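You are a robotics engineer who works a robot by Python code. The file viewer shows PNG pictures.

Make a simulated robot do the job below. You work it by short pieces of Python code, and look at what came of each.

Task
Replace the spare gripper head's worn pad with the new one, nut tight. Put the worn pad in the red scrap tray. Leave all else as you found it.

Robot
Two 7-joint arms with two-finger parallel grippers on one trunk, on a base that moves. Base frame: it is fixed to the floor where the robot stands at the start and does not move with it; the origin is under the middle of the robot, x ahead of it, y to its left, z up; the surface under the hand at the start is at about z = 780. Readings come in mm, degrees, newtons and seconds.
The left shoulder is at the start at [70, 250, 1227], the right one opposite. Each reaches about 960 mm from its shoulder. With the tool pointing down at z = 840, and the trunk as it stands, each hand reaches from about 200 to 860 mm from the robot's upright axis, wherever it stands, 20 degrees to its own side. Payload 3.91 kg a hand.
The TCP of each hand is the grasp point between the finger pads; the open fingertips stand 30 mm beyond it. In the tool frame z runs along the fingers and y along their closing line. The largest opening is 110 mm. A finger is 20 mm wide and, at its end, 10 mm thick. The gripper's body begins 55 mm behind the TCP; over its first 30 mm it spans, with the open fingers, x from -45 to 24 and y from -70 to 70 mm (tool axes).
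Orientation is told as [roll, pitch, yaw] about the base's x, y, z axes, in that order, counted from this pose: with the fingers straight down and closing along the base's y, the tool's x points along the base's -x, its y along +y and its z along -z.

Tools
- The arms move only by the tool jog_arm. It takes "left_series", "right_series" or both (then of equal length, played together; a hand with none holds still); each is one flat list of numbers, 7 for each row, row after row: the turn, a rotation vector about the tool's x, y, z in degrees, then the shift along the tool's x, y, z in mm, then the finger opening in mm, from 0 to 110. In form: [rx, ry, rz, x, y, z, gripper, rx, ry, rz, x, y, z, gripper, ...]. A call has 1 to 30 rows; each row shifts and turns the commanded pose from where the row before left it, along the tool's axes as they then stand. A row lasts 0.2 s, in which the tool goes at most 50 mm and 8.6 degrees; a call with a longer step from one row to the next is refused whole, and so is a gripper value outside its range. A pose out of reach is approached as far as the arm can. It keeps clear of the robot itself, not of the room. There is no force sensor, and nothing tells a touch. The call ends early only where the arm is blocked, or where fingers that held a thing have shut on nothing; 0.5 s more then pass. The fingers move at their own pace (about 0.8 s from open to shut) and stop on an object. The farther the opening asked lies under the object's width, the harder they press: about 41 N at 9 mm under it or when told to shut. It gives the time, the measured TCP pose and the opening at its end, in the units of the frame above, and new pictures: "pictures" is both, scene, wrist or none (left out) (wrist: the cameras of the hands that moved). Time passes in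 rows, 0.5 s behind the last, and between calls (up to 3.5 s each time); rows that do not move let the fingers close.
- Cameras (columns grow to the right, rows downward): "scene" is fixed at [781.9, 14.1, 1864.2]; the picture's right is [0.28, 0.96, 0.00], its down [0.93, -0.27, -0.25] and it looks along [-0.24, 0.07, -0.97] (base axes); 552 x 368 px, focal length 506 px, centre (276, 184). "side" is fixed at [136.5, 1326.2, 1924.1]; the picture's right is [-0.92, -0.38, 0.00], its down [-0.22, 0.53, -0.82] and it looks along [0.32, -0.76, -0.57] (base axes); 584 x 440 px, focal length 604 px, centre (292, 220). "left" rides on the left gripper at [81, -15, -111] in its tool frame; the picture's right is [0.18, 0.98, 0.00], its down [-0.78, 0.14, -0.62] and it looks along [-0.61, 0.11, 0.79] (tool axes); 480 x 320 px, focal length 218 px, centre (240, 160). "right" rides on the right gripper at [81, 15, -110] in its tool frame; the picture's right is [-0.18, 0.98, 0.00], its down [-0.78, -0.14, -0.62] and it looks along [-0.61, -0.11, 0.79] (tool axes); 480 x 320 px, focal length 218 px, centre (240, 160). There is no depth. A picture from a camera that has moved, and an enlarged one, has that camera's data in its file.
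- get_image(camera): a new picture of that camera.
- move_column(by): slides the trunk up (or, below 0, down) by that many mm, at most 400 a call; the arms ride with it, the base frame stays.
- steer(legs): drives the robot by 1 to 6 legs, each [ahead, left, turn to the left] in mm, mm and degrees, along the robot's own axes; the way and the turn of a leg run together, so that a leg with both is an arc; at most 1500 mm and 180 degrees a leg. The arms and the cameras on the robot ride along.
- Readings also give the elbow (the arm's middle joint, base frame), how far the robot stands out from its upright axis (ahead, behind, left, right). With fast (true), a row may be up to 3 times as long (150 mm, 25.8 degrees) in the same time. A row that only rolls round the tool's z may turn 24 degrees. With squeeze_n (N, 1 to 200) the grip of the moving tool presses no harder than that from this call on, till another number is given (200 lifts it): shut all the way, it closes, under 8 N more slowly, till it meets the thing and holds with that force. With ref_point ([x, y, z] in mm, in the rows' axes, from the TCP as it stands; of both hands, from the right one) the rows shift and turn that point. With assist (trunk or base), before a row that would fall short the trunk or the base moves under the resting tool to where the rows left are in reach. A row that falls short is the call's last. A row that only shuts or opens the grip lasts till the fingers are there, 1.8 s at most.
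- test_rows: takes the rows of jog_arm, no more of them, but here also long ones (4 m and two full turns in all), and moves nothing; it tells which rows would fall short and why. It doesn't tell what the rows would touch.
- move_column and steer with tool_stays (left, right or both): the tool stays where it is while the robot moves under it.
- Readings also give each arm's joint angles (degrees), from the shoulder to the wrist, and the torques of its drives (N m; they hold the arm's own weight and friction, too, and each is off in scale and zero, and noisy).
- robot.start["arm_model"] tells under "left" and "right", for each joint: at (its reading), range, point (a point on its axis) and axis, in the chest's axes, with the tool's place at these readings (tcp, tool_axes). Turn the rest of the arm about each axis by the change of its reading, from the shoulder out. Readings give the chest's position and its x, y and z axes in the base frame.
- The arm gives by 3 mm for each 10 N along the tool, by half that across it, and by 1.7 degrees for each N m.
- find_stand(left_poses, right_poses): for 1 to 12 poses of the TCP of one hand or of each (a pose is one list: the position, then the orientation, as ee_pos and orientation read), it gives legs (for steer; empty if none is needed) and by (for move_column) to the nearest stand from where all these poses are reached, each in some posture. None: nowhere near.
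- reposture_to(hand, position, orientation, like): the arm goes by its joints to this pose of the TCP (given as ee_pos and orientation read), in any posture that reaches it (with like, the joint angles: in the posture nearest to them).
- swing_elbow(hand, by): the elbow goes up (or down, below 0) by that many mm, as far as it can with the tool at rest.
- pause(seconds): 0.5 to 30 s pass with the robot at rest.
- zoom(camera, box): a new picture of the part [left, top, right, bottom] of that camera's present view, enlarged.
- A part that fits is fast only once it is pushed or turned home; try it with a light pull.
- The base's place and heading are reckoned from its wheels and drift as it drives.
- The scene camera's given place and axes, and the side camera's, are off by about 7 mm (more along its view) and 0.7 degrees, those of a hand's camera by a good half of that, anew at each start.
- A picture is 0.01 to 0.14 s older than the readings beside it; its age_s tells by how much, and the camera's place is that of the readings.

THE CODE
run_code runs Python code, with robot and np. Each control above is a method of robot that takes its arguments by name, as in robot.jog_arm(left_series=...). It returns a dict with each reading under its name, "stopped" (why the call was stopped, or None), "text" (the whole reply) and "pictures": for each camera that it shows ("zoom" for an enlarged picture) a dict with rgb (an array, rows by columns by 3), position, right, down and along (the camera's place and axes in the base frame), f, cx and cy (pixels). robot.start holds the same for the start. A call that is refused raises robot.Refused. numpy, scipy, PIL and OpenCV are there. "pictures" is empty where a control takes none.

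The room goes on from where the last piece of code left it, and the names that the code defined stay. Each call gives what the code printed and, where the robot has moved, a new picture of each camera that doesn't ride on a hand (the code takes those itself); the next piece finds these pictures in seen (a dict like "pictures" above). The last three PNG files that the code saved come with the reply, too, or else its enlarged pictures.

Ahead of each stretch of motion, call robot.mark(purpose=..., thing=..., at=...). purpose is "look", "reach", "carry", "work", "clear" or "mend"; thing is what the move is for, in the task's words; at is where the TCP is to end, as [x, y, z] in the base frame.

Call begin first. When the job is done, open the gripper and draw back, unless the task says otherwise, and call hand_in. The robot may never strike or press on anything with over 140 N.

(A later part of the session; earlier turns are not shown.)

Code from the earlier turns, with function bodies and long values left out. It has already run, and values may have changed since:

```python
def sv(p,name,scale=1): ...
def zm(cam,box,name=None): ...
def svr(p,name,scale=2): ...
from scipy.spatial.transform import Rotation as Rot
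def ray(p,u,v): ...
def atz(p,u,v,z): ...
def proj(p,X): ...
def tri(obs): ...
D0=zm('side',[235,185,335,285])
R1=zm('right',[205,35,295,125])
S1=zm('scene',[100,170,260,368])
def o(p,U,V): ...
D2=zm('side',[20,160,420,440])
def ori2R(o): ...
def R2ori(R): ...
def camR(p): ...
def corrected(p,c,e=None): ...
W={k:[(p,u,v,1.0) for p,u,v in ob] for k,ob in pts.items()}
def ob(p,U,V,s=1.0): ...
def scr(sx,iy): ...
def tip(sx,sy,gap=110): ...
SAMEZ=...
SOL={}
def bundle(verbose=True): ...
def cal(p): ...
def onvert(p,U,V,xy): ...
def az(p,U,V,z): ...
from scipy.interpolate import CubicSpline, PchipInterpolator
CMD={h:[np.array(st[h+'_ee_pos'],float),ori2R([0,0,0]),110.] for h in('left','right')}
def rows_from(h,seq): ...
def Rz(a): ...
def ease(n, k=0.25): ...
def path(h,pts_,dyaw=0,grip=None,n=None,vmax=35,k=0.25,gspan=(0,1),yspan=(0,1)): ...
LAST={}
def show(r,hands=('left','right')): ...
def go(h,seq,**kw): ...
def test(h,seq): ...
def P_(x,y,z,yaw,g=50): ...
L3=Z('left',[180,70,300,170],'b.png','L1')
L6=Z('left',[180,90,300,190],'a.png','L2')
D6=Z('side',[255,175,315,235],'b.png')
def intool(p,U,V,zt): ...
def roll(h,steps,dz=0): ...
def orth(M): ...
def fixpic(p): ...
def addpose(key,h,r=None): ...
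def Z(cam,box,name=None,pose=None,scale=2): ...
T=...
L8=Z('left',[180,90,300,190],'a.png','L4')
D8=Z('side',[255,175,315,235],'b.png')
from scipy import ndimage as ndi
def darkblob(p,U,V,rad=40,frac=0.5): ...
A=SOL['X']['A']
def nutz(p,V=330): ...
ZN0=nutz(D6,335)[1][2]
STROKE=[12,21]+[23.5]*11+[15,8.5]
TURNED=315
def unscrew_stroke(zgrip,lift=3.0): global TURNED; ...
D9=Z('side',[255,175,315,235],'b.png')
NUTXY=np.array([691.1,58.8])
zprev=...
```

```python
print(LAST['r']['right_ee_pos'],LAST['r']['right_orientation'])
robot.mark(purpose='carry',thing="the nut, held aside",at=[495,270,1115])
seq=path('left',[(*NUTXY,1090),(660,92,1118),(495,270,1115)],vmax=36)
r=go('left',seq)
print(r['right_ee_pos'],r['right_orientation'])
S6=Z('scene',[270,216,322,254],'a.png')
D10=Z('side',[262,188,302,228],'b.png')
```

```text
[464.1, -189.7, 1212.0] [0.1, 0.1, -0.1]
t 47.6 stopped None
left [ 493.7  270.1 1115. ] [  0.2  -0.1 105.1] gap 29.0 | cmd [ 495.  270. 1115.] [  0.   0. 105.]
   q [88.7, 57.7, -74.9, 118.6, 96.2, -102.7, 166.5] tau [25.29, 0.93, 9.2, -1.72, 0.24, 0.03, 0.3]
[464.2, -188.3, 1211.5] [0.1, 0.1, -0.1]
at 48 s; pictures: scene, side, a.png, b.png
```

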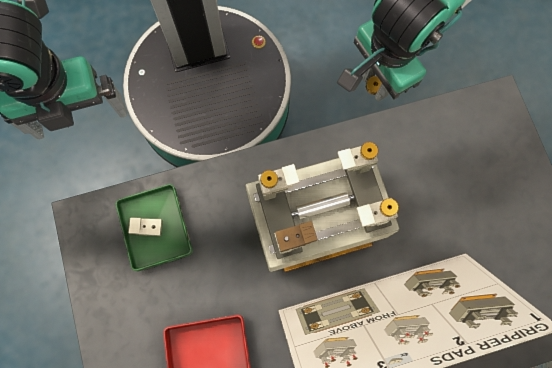

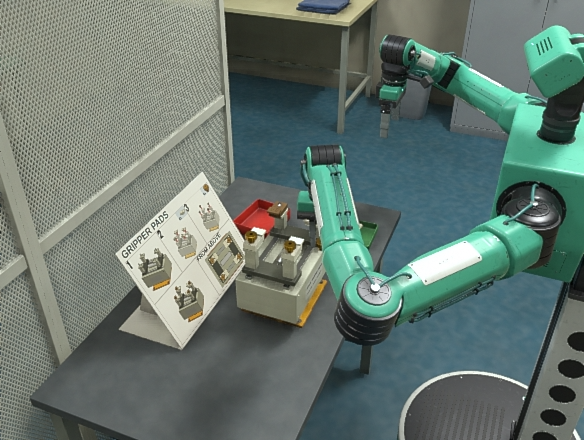

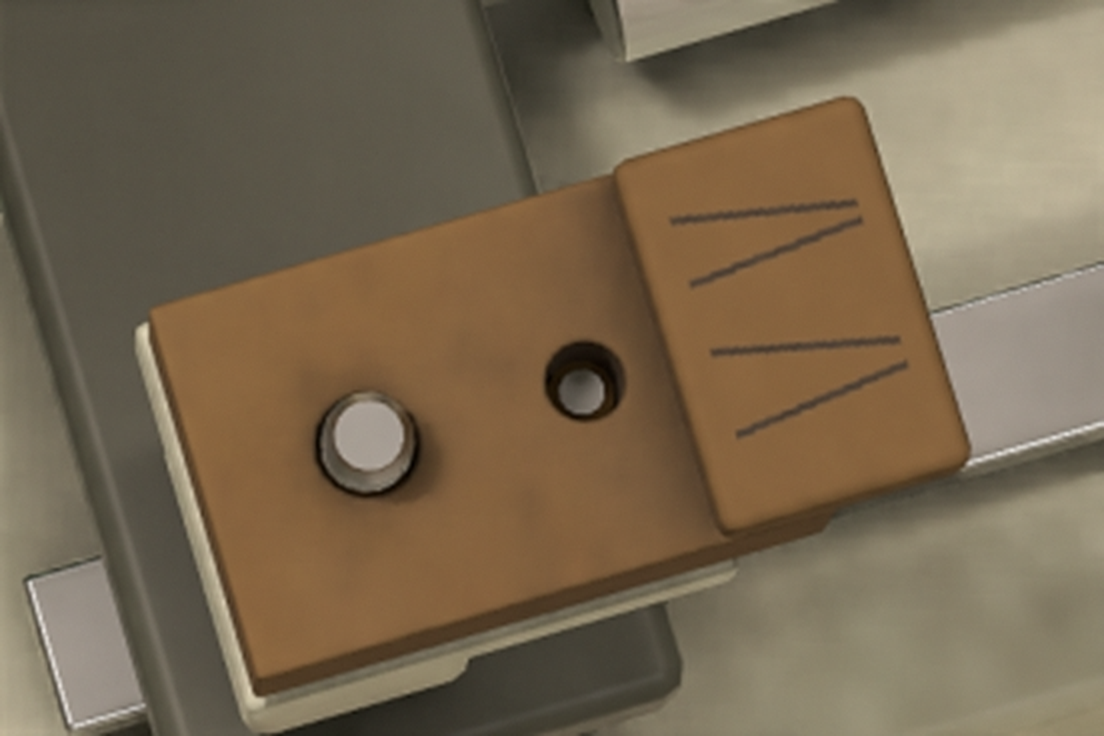

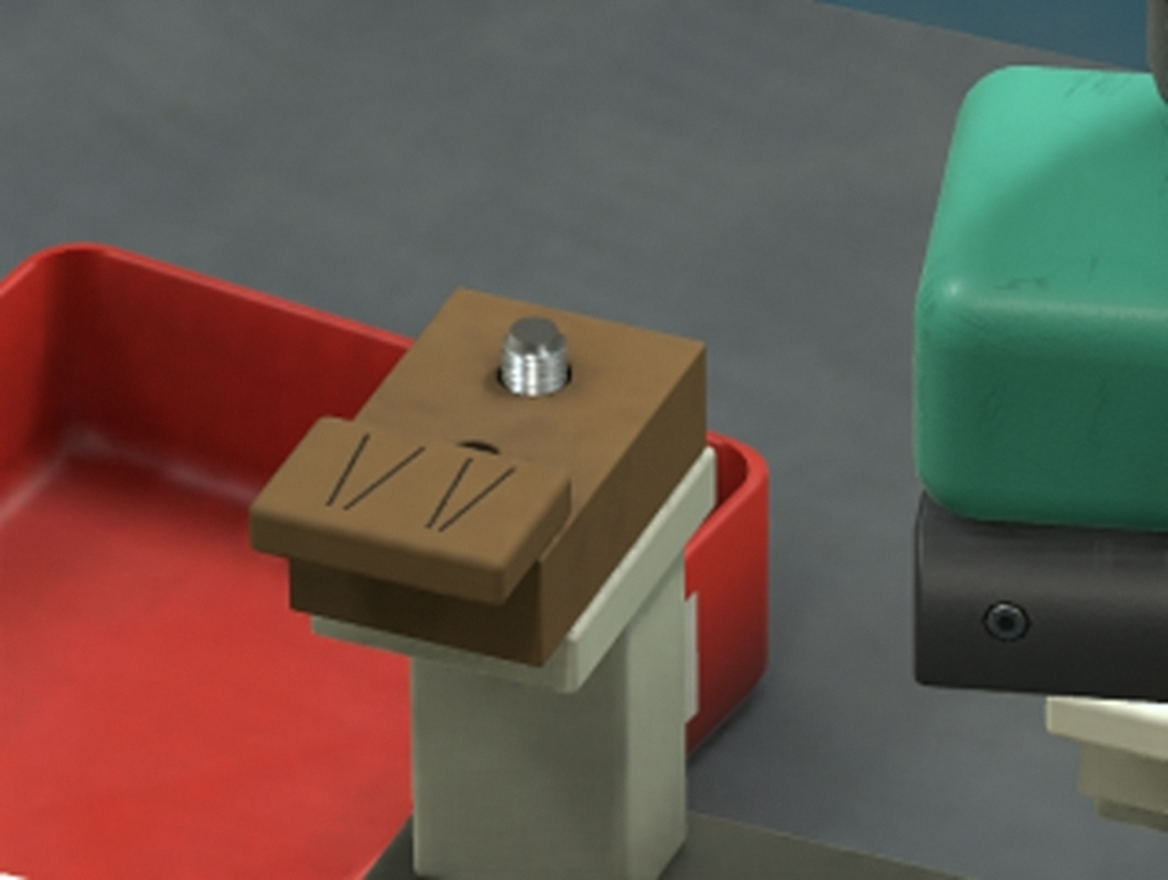

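```python
CMD['right'][0]=np.array([464.1,-188.1,1211.8])
robot.mark(purpose='reach',thing="the worn pad",at=[691,72,1036.5])
seq=path('right',[(660,35,1120),(691,72,1064)],dyaw=-89.7,grip=52,vmax=38,yspan=(0,.95))
print(len(seq))
r=go('right',seq)
addpose('R1','right')
R5=Z('right',None,'a.png','R1')
R6=Z('right',[175,60,305,180],'b.png','R1')
D11=Z('side',[255,165,315,225],'c.png')
```

```text
14
t 51.4 stopped None
right [ 690.2   71.4 1064.2] [  0.1   0.  -89.7] gap 53.9 | cmd [ 691.   72. 1064.] [  0.    0.  -89.7]
   q [94.7, 0.1, -93.4, 57.8, -84.4, 89.4, -32.8] tau [31.16, 1.18, 8.58, -0.36, -0.03, 0.21, 0.0]
R1 reading [ 690.2   71.4 1064.2] [  0.1   0.  -89.7] picture [ 689.82   72.03 1065.74] [  0.05   0.11 -89.69]
at 51 s; pictures: scene, side, a.png, b.png, c.png
```

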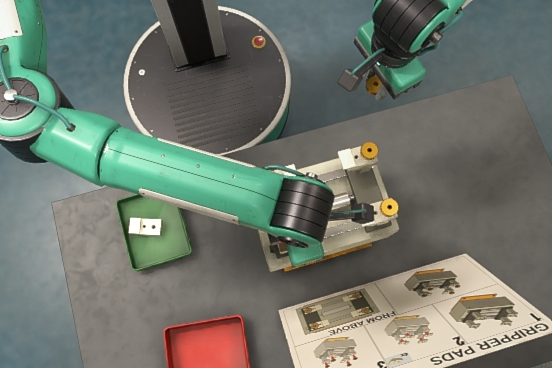

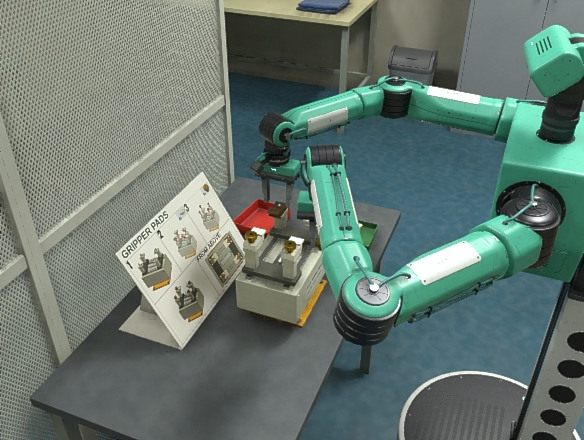

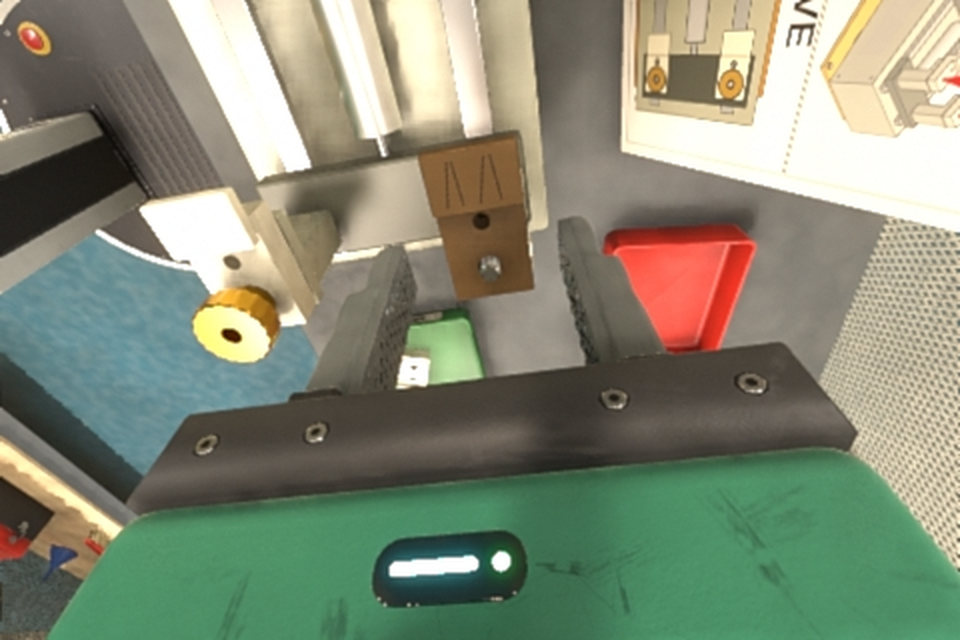

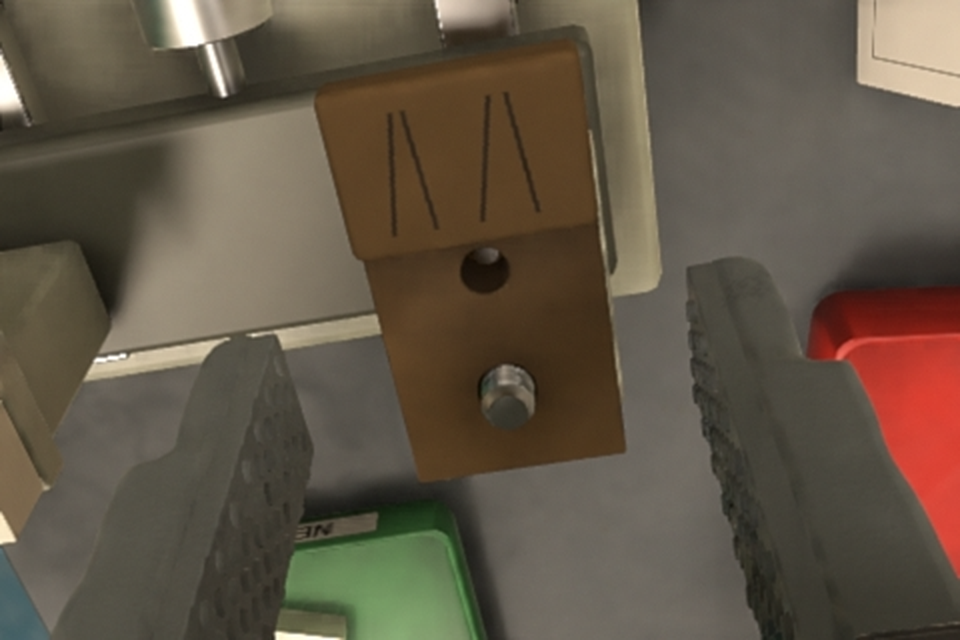

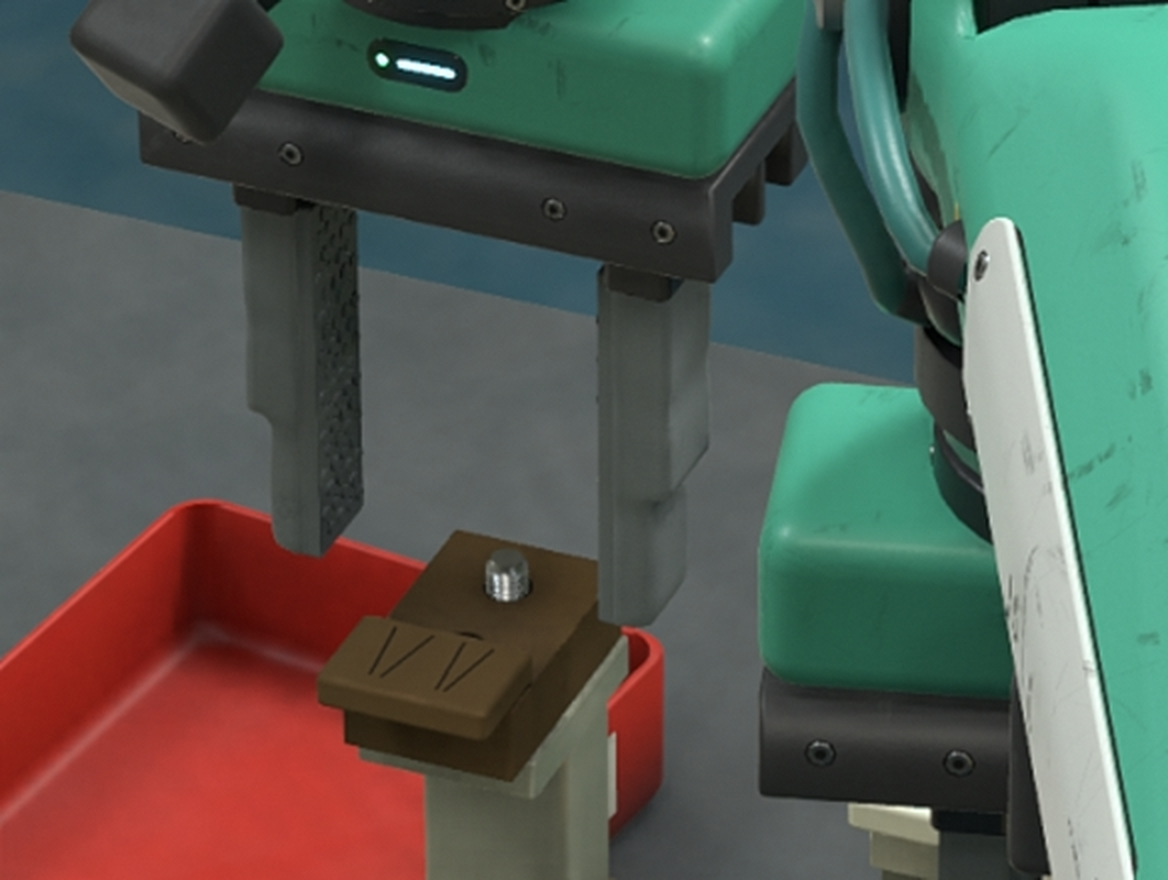

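```python
R7=Z('right',[60,90,170,190],'a.png','R1')
R8=Z('right',[290,100,400,185],'b.png','R1')
```

```text
at 51 s; pictures: a.png, b.png
```

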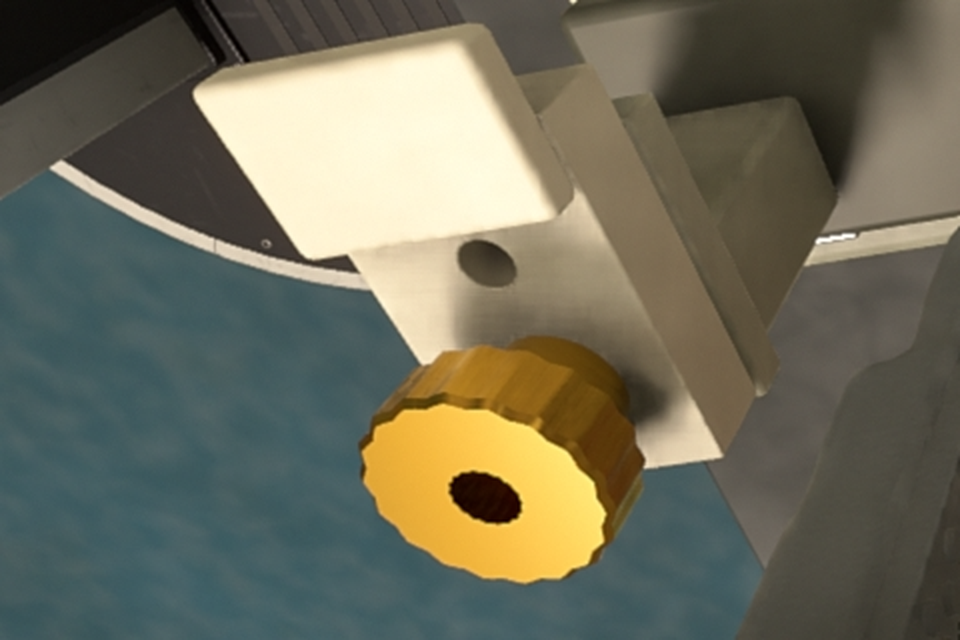

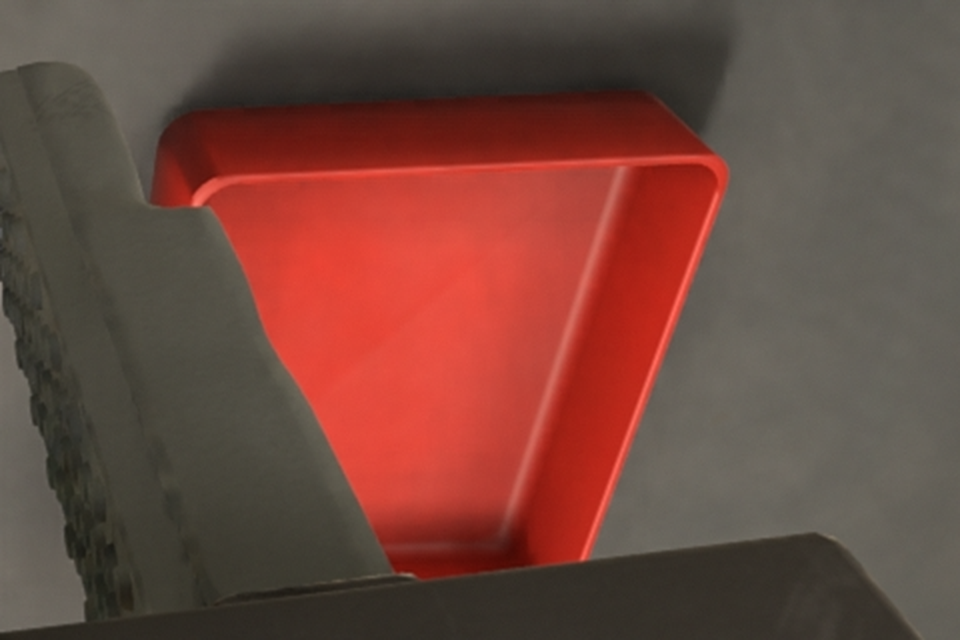

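```python
W['B']+=[ob(R7,485.5,497)]; W['Bpin']+=[ob(R7,487,263.5)]
W['Apin']+=[ob(R6,485,270)]
W['stud']=[ob(R6,510,412,1.5),ob(S6,369,435),ob(D10,534,332,1.5)]
W['AheelN']=[ob(R6,420,481),ob(S6,150,310,1.5),ob(D10,706,345,1.5),ob(L8,665,175)]
W['AheelF']=[ob(R6,626,451),ob(S6,257,680,1.5),ob(D10,459,288,1.5),ob(L8,407,61),ob(L6,561,61),ob(L3,587,134)]
T+=[('R1',scr(1,0),ob(D11,662.5,231.5)),('R1',scr(1,1),ob(D11,553,208.5)),('R1',scr(1,2),ob(D11,290,154)),('R1',tip(1,-1,53.9),ob(R6,276,335,1.5)),('R1',tip(-1,-1,53.9),ob(R6,314,446,1.5)),('R1',tip(1,1,53.9),ob(R6,686,267,1.5))]
SAMEZ+=[('Apin','AheelN',.2),('Apin','AheelF',.2),('Apin','Bpin',.2),('Apin','Cpin',.2)]
bundle()
def tr(*obs): return tri([(cal(p),U/2,V/2) for p,U,V in obs])
print('red far-left',tr((R8,727,160),(D0,129,318)))
print('red near-left',tr((R8,203,183),(S1,781,543)))
print('red near-right',tr((S1,495,590),(D0,630,210)))
for z in (820,825,830): print(az(D0,348,124,z),az(S1,495,590,z))
print('card corner',tr((S1,918,521),(R5,621,152)))
print('card top',az(D2,531,97,1040),az(D2,474,614,782))
print('green',tr((S1,317,116),(R1,218,152)),tr((S1,524,56),(R1,620,62)),tr((S1,594,310),(R1,668,534)),tr((S1,380,372),(R1,332,593)))
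```

```text
cost 31.780956145808837 n 185
scene [ -4.39   8.43 -11.9   -0.81   0.24  -0.34] [1.35 1.51 1.06 0.1  0.09 0.06]
side [5.18 0.36 2.14 0.07 0.07 0.16] [2.92 3.03 2.26 0.11 0.11 0.07]
left [-0.38 -2.39  0.95 -0.01  0.01 -0.01] [0.18 0.5  0.66 0.11 0.07 0.08]
right [-0.55  1.84  1.27  0.08 -0.26 -0.26] [0.2  0.49 0.66 0.1  0.08 0.08]
g [ 23.55  45.85  25.21 -63.81   9.74   0.71  29.93]
L0 [ 0.06  0.06  0.02  0.02 -0.01  0.04]
R0 [-0.11  0.12 -0.12 -0.05  0.04  0.01]
L1 [-0.29 -0.35  0.01 -0.04  0.   -0.01]
L2 [-0.14  0.34  1.26  0.07  0.02  0.  ]
L3 [-0.17  0.09  0.06  0.01  0.01  0.  ]
L4 [ 0.38 -0.57 -0.21 -0.02 -0.01  0.  ]
L5 [-0.  0. -0. -0.  0. -0.]
L6 [-0. -0.  0.  0. -0.  0.]
L7 [-0.  0. -0.  0.  0.  0.]
R1 [ 0.29  0.28 -0.57 -0.09  0.02 -0.  ]
A [ 690.96   59.19 1043.47] [0.26 0.25 0.79]
B [ 586.91   58.74 1043.43] [0.34 0.33 0.8 ]
C [ 586.18  238.52 1043.47] [0.46 0.46 0.81]
D [ 690.19  239.16 1043.51] [0.4  0.48 0.81]
Btoe_near_tip [ 569.69  109.27 1024.77] [0.63 0.57 1.15]
Btoe_far_tip [ 603.36  108.33 1027.81] [0.6  0.63 1.11]
Ctoe_near_tip [ 569.47  188.54 1026.19] [0.63 0.65 1.18]
Ctoe_far_tip [ 602.98  188.67 1026.99] [0.66 0.66 1.19]
Atoe_near_tip [ 673.47  107.98 1026.85] [0.7  0.7  1.15]
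Atoe_far_tip [ 707.16  108.74 1027.05] [0.63 0.65 1.17]
Cpin [ 586.17  218.47 1020.18] [0.55 0.5  0.83]
Bpin [ 586.9    78.72 1020.2 ] [0.41 0.34 0.82]
newbig [ 561.58 -192.71  800.37] [0.65 0.68 1.54]
newsmall [ 555.21 -211.65  800.37] [0.66 0.71 1.55]
new_heel1 [ 550.18 -173.44  800.36] [0.74 0.74 1.56]
new_heel2 [ 582.47 -183.82  800.39] [0.72 0.75 1.56]
new_toe1 [ 529.69 -234.82  806.46] [0.82 0.94 1.85]
new_toe2 [ 561.59 -245.16  806.29] [0.8  0.99 1.85]
tablecorner [ 442.9  -399.19  780.73] [1.04 1.76 3.33]
tablecornerL [438.57 694.65 780.73] [1.27 2.41 3.34]
Apin [ 690.85   79.19 1020.16] [0.27 0.25 0.81]
stud [ 691.     59.2  1026.79] [0.28 0.28 0.89]
AheelN [ 674.24   44.37 1020.13] [0.27 0.27 0.82]
AheelF [ 707.85   44.36 1020.13] [0.26 0.25 0.82]
red far-left (array([912.61, -73.39, 823.85]), [0.1741247103802688, 0.174124710379721])
red near-left (array([791.25, -59.6 , 821.74]), [0.6191665689551676, 0.6191665689551702])
red near-right (array([ 773.21, -213.47,  820.23]), [0.7280482023547584, 0.7280482023548748])
[ 897.29 -227.56  820.  ] [ 772.56 -213.86  820.  ]
[ 893.82 -220.52  825.  ] [ 772.65 -212.81  825.  ]
[ 890.35 -213.49  830.  ] [ 772.73 -211.77  830.  ]
card corner (array([801.42,  15.22, 788.59]), [0.32275065235186223, 0.32275065235191447])
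card top [ 958.74   10.47 1040.  ] [802.69 432.52 782.  ]
green (array([ 486.1 , -255.77,  805.14]), [0.30184475961016843, 0.3018447596102119]) (array([ 483.8 , -131.86,  803.55]), [0.4830078844449319, 0.48300788444507037]) (array([ 638.93, -128.9 ,  802.22]), [0.13942997407150262, 0.13942997407157046]) (array([ 639.56, -252.46,  804.47]), [0.34094055329777645, 0.34094055329789086])
at 51 s; pictures: none, as the robot has not moved
```

```python
seq=path('right',[(691.6,72,1036.8)],n=4)
seq+=[seq[-1],(seq[-1][0],seq[-1][1],20)]
r=go('right',seq)
addpose('R2','right')
R9=Z('right',[175,70,305,190],'a.png','R2')
D12=Z('side',[255,175,315,235],'b.png')
def Ry(a): return Rot.from_euler('y',a,degrees=True).as_matrix()
for x in (825,835):
  for tilt in (0,8,12,16,20):
    Rt=Ry(-tilt)@ori2R([0,0,-97])
    print(x,tilt,end=' ')
    test('right',[P_(691.6,72,1080,-89.7,20),(np.array([800,-140,960.]),Rt,20),(np.array([x,-150,817.]),Rt,20)])
```

```text
t 53.0 stopped None
right [ 690.2   72.8 1036.7] [ -0.1  -0.1 -89.7] gap 33.2 | cmd [ 691.6   72.  1036.8] [  0.    0.  -89.7]
   q [92.8, 0.1, -94.4, 57.8, -85.5, 87.7, -32.8] tau [31.14, -0.46, 8.53, -0.3, 0.02, 0.31, 0.03]
R2 reading [ 690.2   72.8 1036.7] [ -0.1  -0.1 -89.7] picture [ 689.37   73.26 1036.82] [ -0.09   0.08 -89.68]
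825 0 right hand would fall short: row 3 (row 3: joint 4 at its end (1 is at the shoulder); short by 46.0 mm and 0.0 degrees; the last pose is in reach with the trunk moved by -100.0 mm; with assist the robot looks for a place from which the rows are in reach)
825 8 every row is in reach
825 12 every row is in reach
825 16 every row is in reach
825 20 every row is in reach
835 0 right hand would fall short: row 3 (row 3: the arm is stretched; short by 62.0 mm and 0.0 degrees; the last pose is in reach with the trunk moved by -150.0 mm; with assist the robot looks for a place from which the rows are in reach)
835 8 right hand would fall short: row 3 (row 3: joint 4 at its end (1 is at the shoulder); short by 7.0 mm and 0.0 degrees; the last pose is in reach with the trunk moved by -50.0 mm; with assist the robot looks for a place from which the rows are in reach)
835 12 every row is in reach
835 16 every row is in reach
835 20 every row is in reach
at 53 s; pictures: scene, side, a.png, b.png
```

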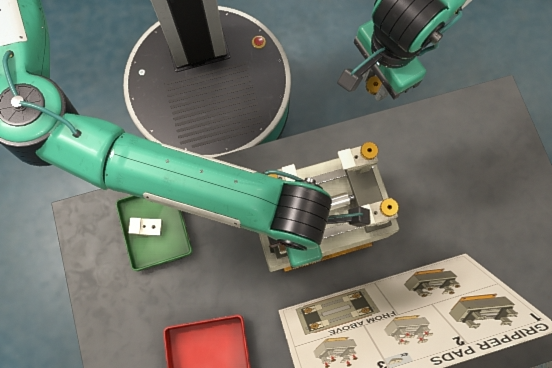

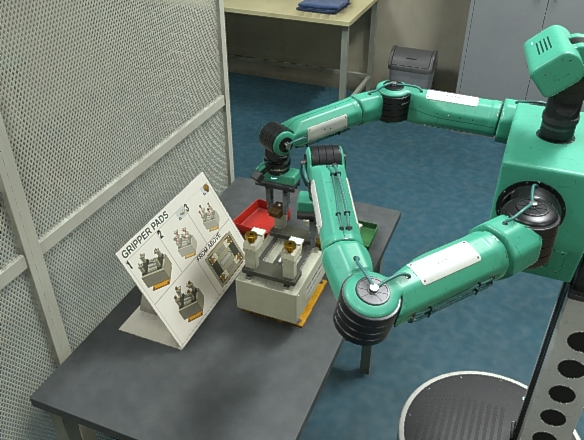

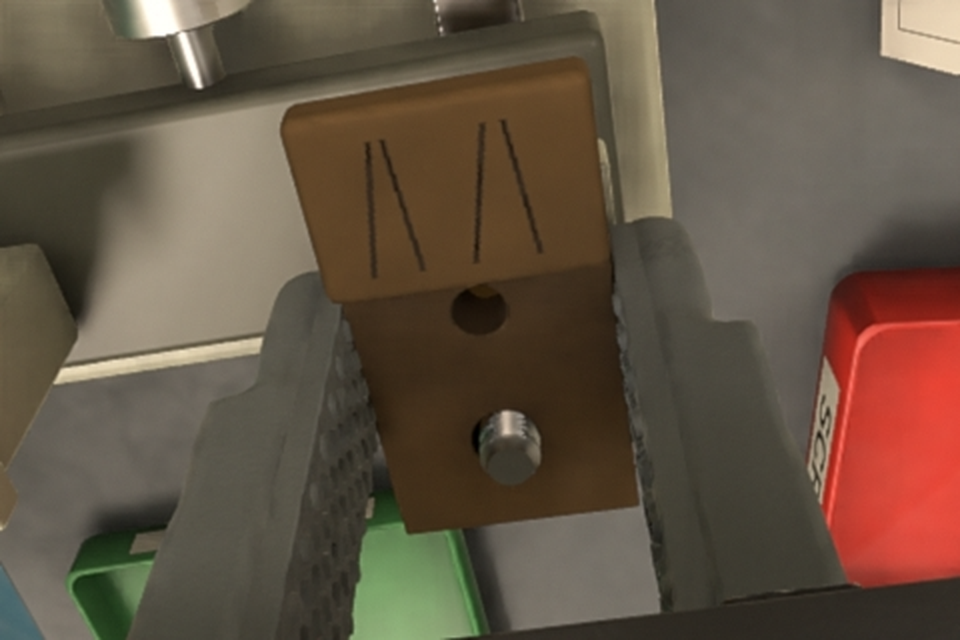

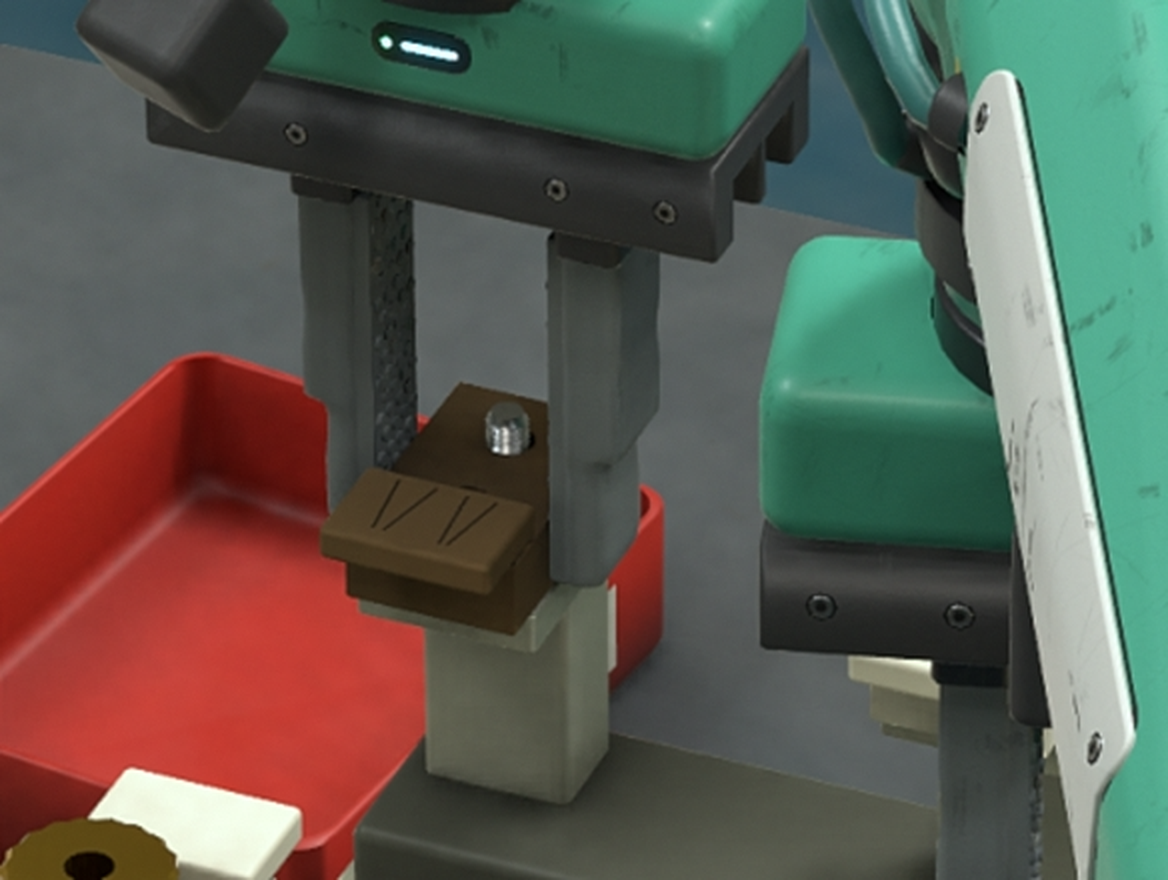

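```python
robot.mark(purpose='carry',thing="the worn pad, to the red scrap tray",at=[834,-152,823])
t,R,g=CMD['right']
seq=[(np.array([692.1,72,1036.8+dz]),R,g) for dz in (2,6,11,17,24,32,40)]
r=go('right',seq)
addpose('R3','right')
R10=Z('right',[175,50,305,190],'a.png','R3')
D13=Z('side',[255,170,315,230],'b.png')
```

```text
t 54.8 stopped None
right [ 690.5   70.3 1076.9] [ -0.1  -0.1 -89.7] gap 33.1 | cmd [ 692.1   72.  1076.8] [  0.    0.  -89.7]
   q [95.7, 0.0, -92.8, 57.2, -83.9, 90.6, -33.2] tau [30.52, 0.76, 8.78, -0.92, -0.11, 0.07, -0.05]
R3 reading [ 690.5   70.3 1076.9] [ -0.1  -0.1 -89.7] picture [ 689.43   72.31 1076.43] [ -0.17  -0.06 -89.75]
at 55 s; pictures: scene, side, a.png, b.png
```

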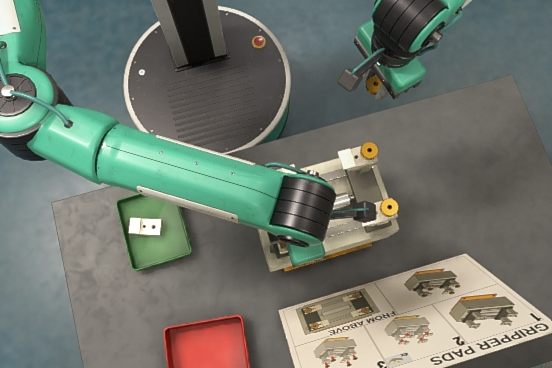

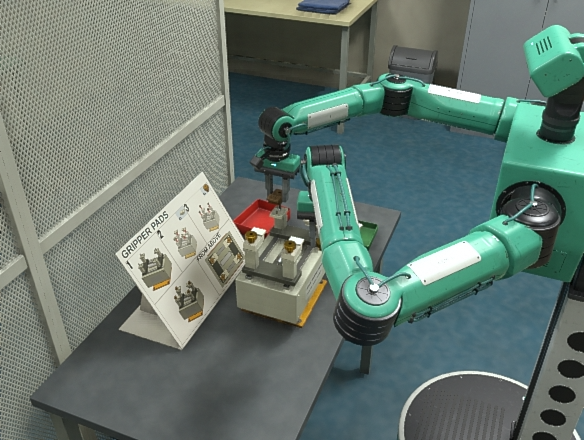

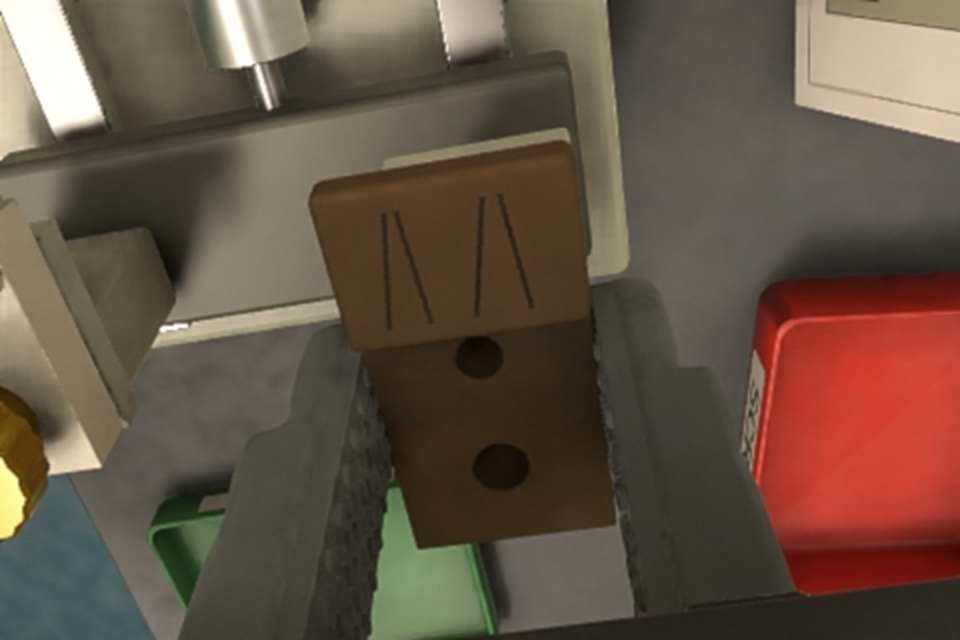

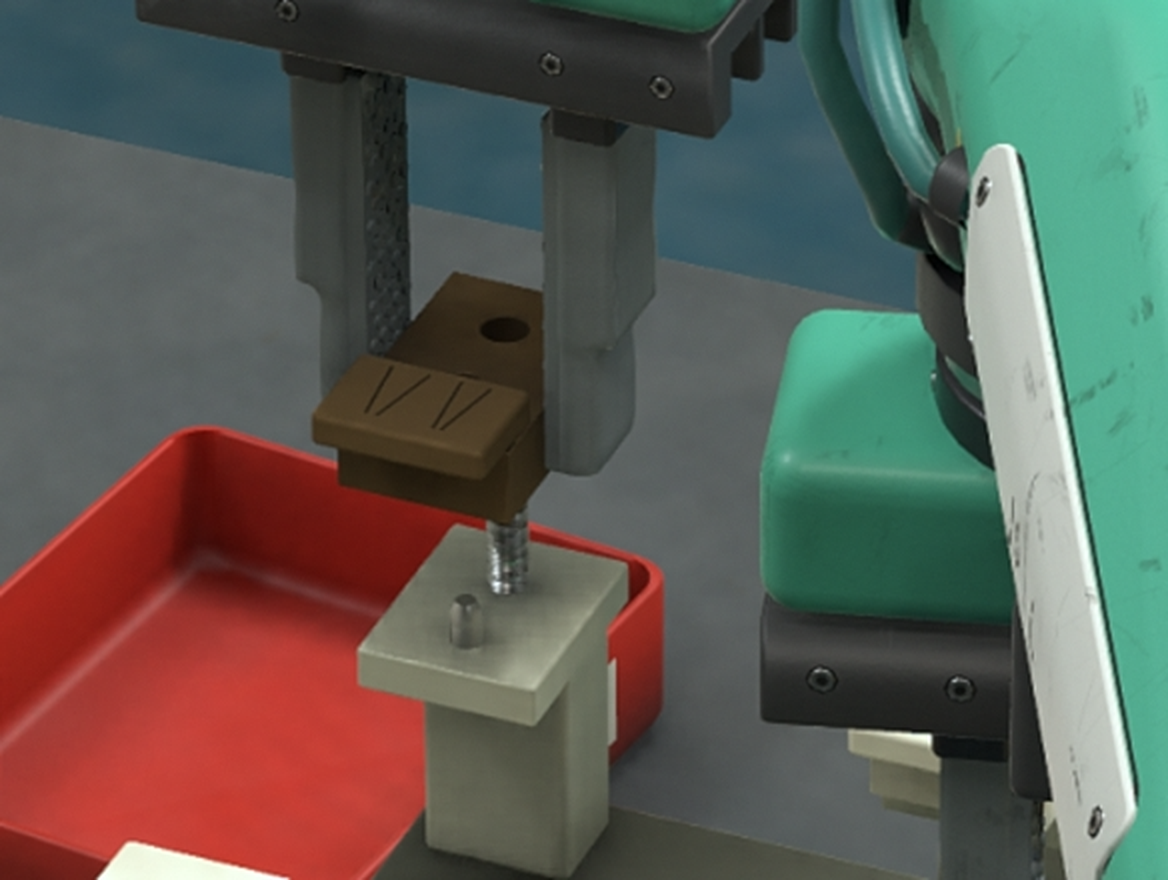

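```python
def pathR(h,pts_,R1,grip=None,vmax=36,k=0.25,rspan=(0,1),gspan=(0,1),n=None):
    t,R,g=CMD[h]; rv=Rot.from_matrix(R1@R.T).as_rotvec()
    P=np.array([t]+[np.array(p,float) for p in pts_]); d=np.r_[0,np.cumsum(np.linalg.norm(np.diff(P,axis=0),axis=1)+1e-6)]
    f=PchipInterpolator(d/d[-1],P); grip=g if grip is None else grip; nn=n or 1
    cl=lambda x,s:np.clip((x-s[0])/(s[1]-s[0]),0,1)
    while True:
        seq=[(f(x),Rot.from_rotvec(rv*cl(x,rspan)).as_matrix()@R,g+(grip-g)*cl(x,gspan)) for x in ease(nn,k)]
        rw=rows_from(h,seq)
        if n or (np.linalg.norm(rw[:,3:6],axis=1).max()<=vmax and np.linalg.norm(rw[:,:3],axis=1).max()<=8.5): return seq
        nn+=1
Rt=Ry(-14)@ori2R([0,0,-97])
seq=pathR('right',[(755,-55,1055),(822,-148,930),(833,-152,824)],Rt,rspan=(0.05,0.8),k=0.3)
print(len(seq)); tr_=test('right',seq)
if 'every row' in tr_['text']:
    r=go('right',seq)
    addpose('R4','right')
    R11=Z('right',None,'a.png','R4')
    D14=Z('side',[225,170,305,250],'b.png')
    S7=Z('scene',[270,216,322,254],'c.png')
    print(r['chest position'],r['left_ee_pos'])
```

```text
17
every row is in reach
t 58.6 stopped None
right [ 833.  -151.8  823.8] [ 13.9   1.7 -97. ] gap 33.1 | cmd [ 833. -152.  824.] [ 13.9    1.69 -96.79]
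   q [75.4, 8.3, -97.6, 33.1, -97.0, 59.9, -54.3] tau [33.39, -0.18, 5.63, 0.36, -0.18, 0.0, 0.06]
R4 reading [ 833.  -151.8  823.8] [ 13.9   1.7 -97. ] picture [ 832.57 -151.01  824.54] [ 13.96   1.8  -96.9 ]
[5.5, 1.8, 1225.6] [493.9, 270.1, 1115.0]
at 59 s; pictures: scene, side, a.png, b.png, c.png
```

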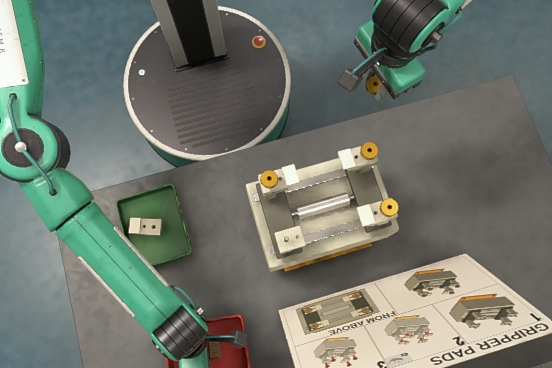

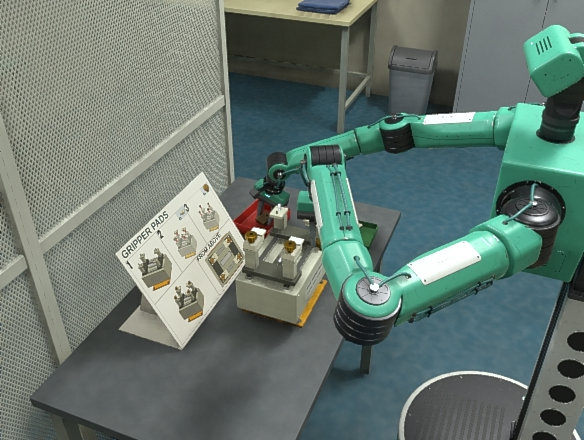

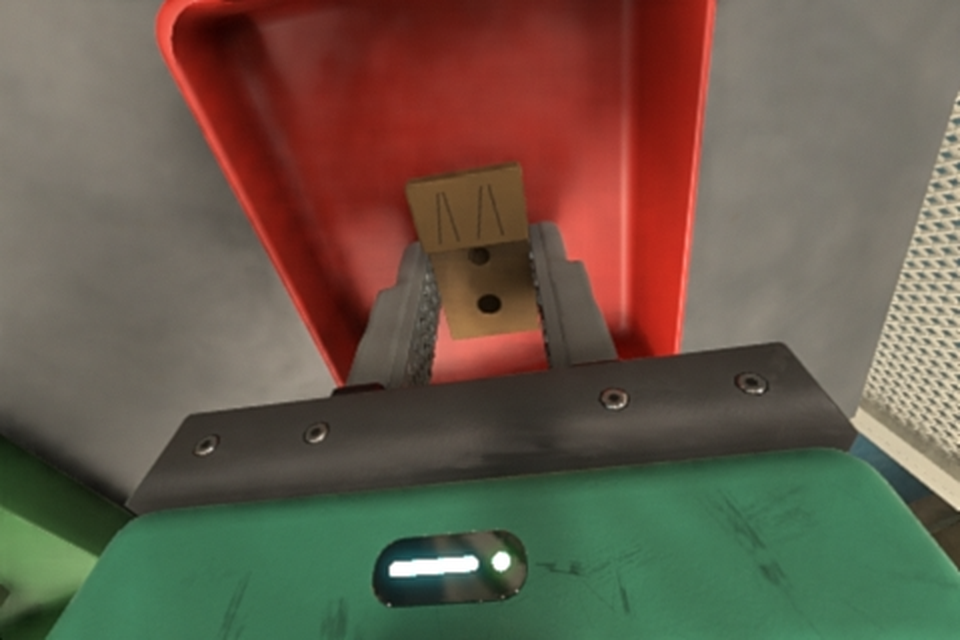

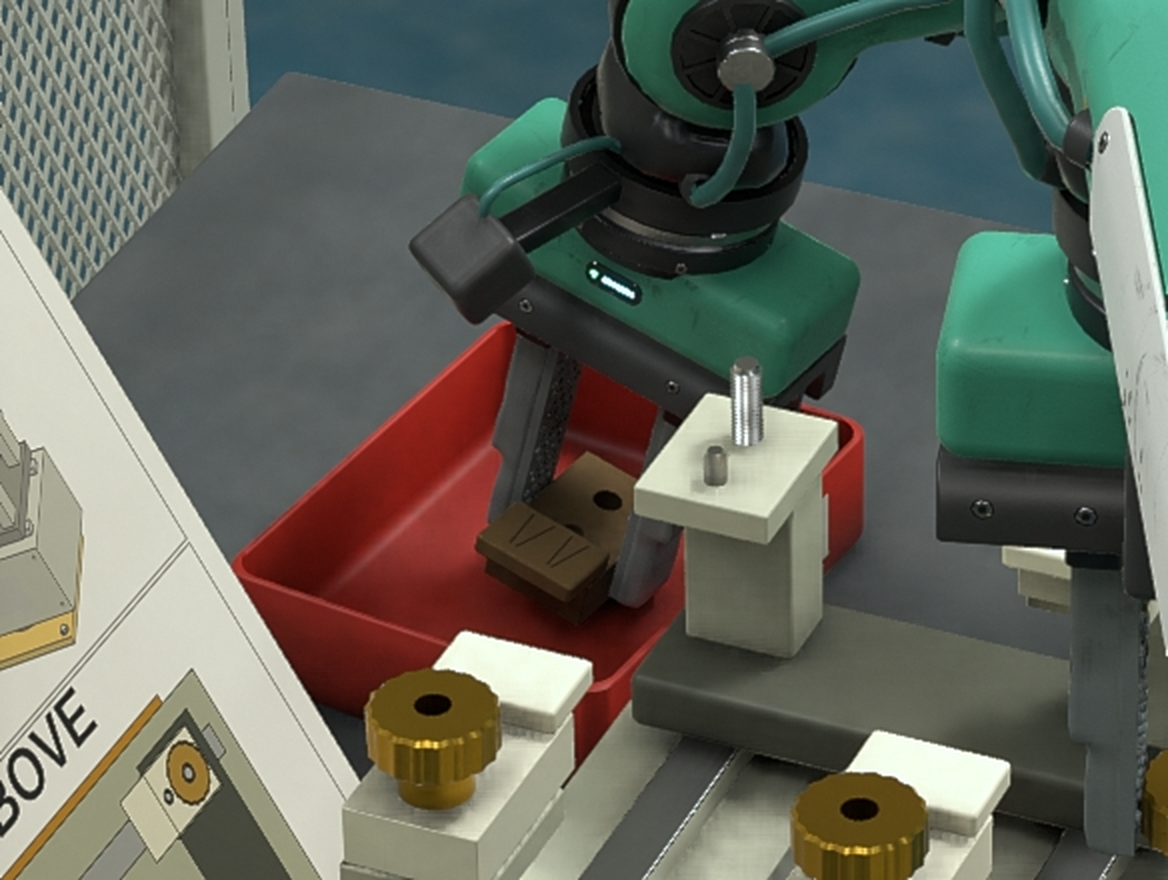

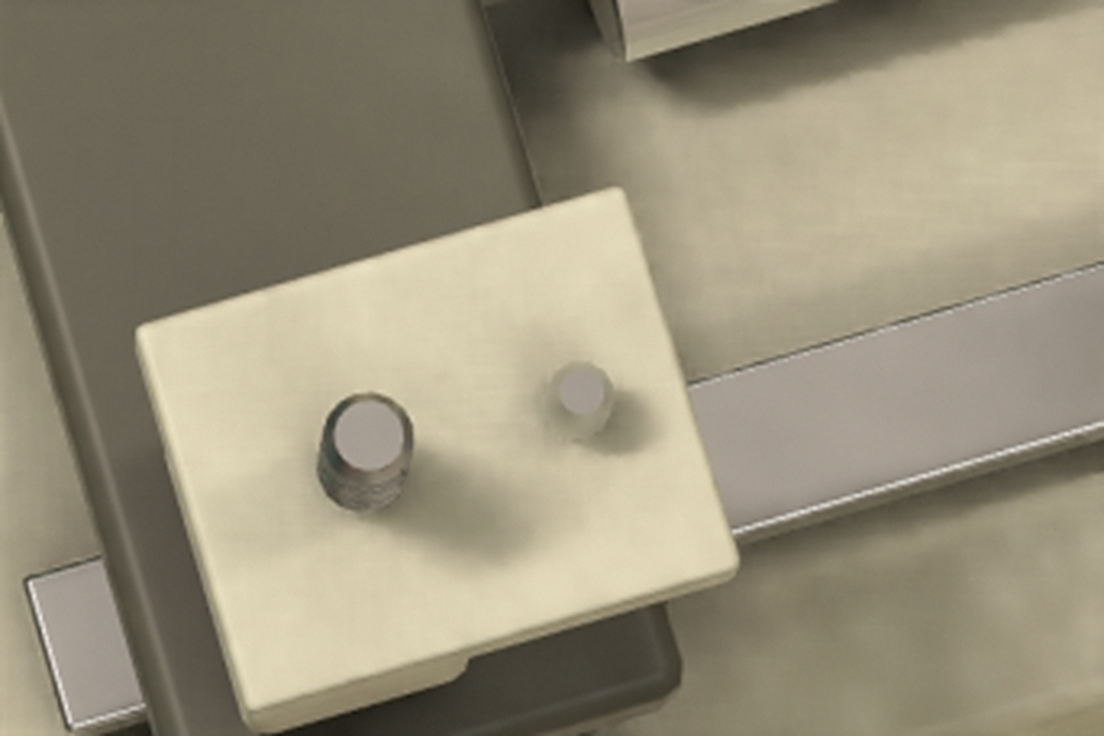

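```python
t,R,g=CMD['right']; t2=t+[0,0,-3]
r=go('right',[(t2,R,g),(t2,R,52)])
robot.mark(purpose='reach',thing="the new pad",at=[557.6,-205.1,817])
seq=pathR('right',[(818,-153,875),(770,-163,900),(600,-197,885),(557.6,-205.1,846)],ori2R([0,0,-108]),rspan=(0.15,0.85),k=0.3,vmax=38)
print(len(seq))
r=go('right',seq)
addpose('R5','right')
R12=Z('right',[175,60,305,180],'a.png','R5')
S8=Z('scene',[150,300,260,368],'b.png')
```

```text
t 59.3 stopped None
right [ 831.7 -152.9  821.4] [ 13.9   1.6 -97. ] gap 52.1 | cmd [ 833. -152.  821.] [ 13.9    1.69 -96.79]
   q [75.2, 8.1, -97.6, 32.7, -97.0, 59.8, -54.5] tau [32.38, -0.39, 5.37, 0.04, -0.06, 0.11, 0.1]
13
t 63.0 stopped None
right [ 557.9 -205.7  846.6] [   0.1    0.2 -107.9] gap 52.2 | cmd [ 557.6 -205.1  846. ] [   0.    0. -108.]
   q [80.6, 42.1, -105.9, 101.2, -102.0, 69.5, -9.8] tau [23.95, 0.91, 9.39, 1.34, -0.07, 0.16, -0.05]
R5 reading [ 557.9 -205.7  846.6] [   0.1    0.2 -107.9] picture [ 556.5  -204.8   846.29] [   0.07    0.2  -107.93]
at 63 s; pictures: scene, side, a.png, b.png
```

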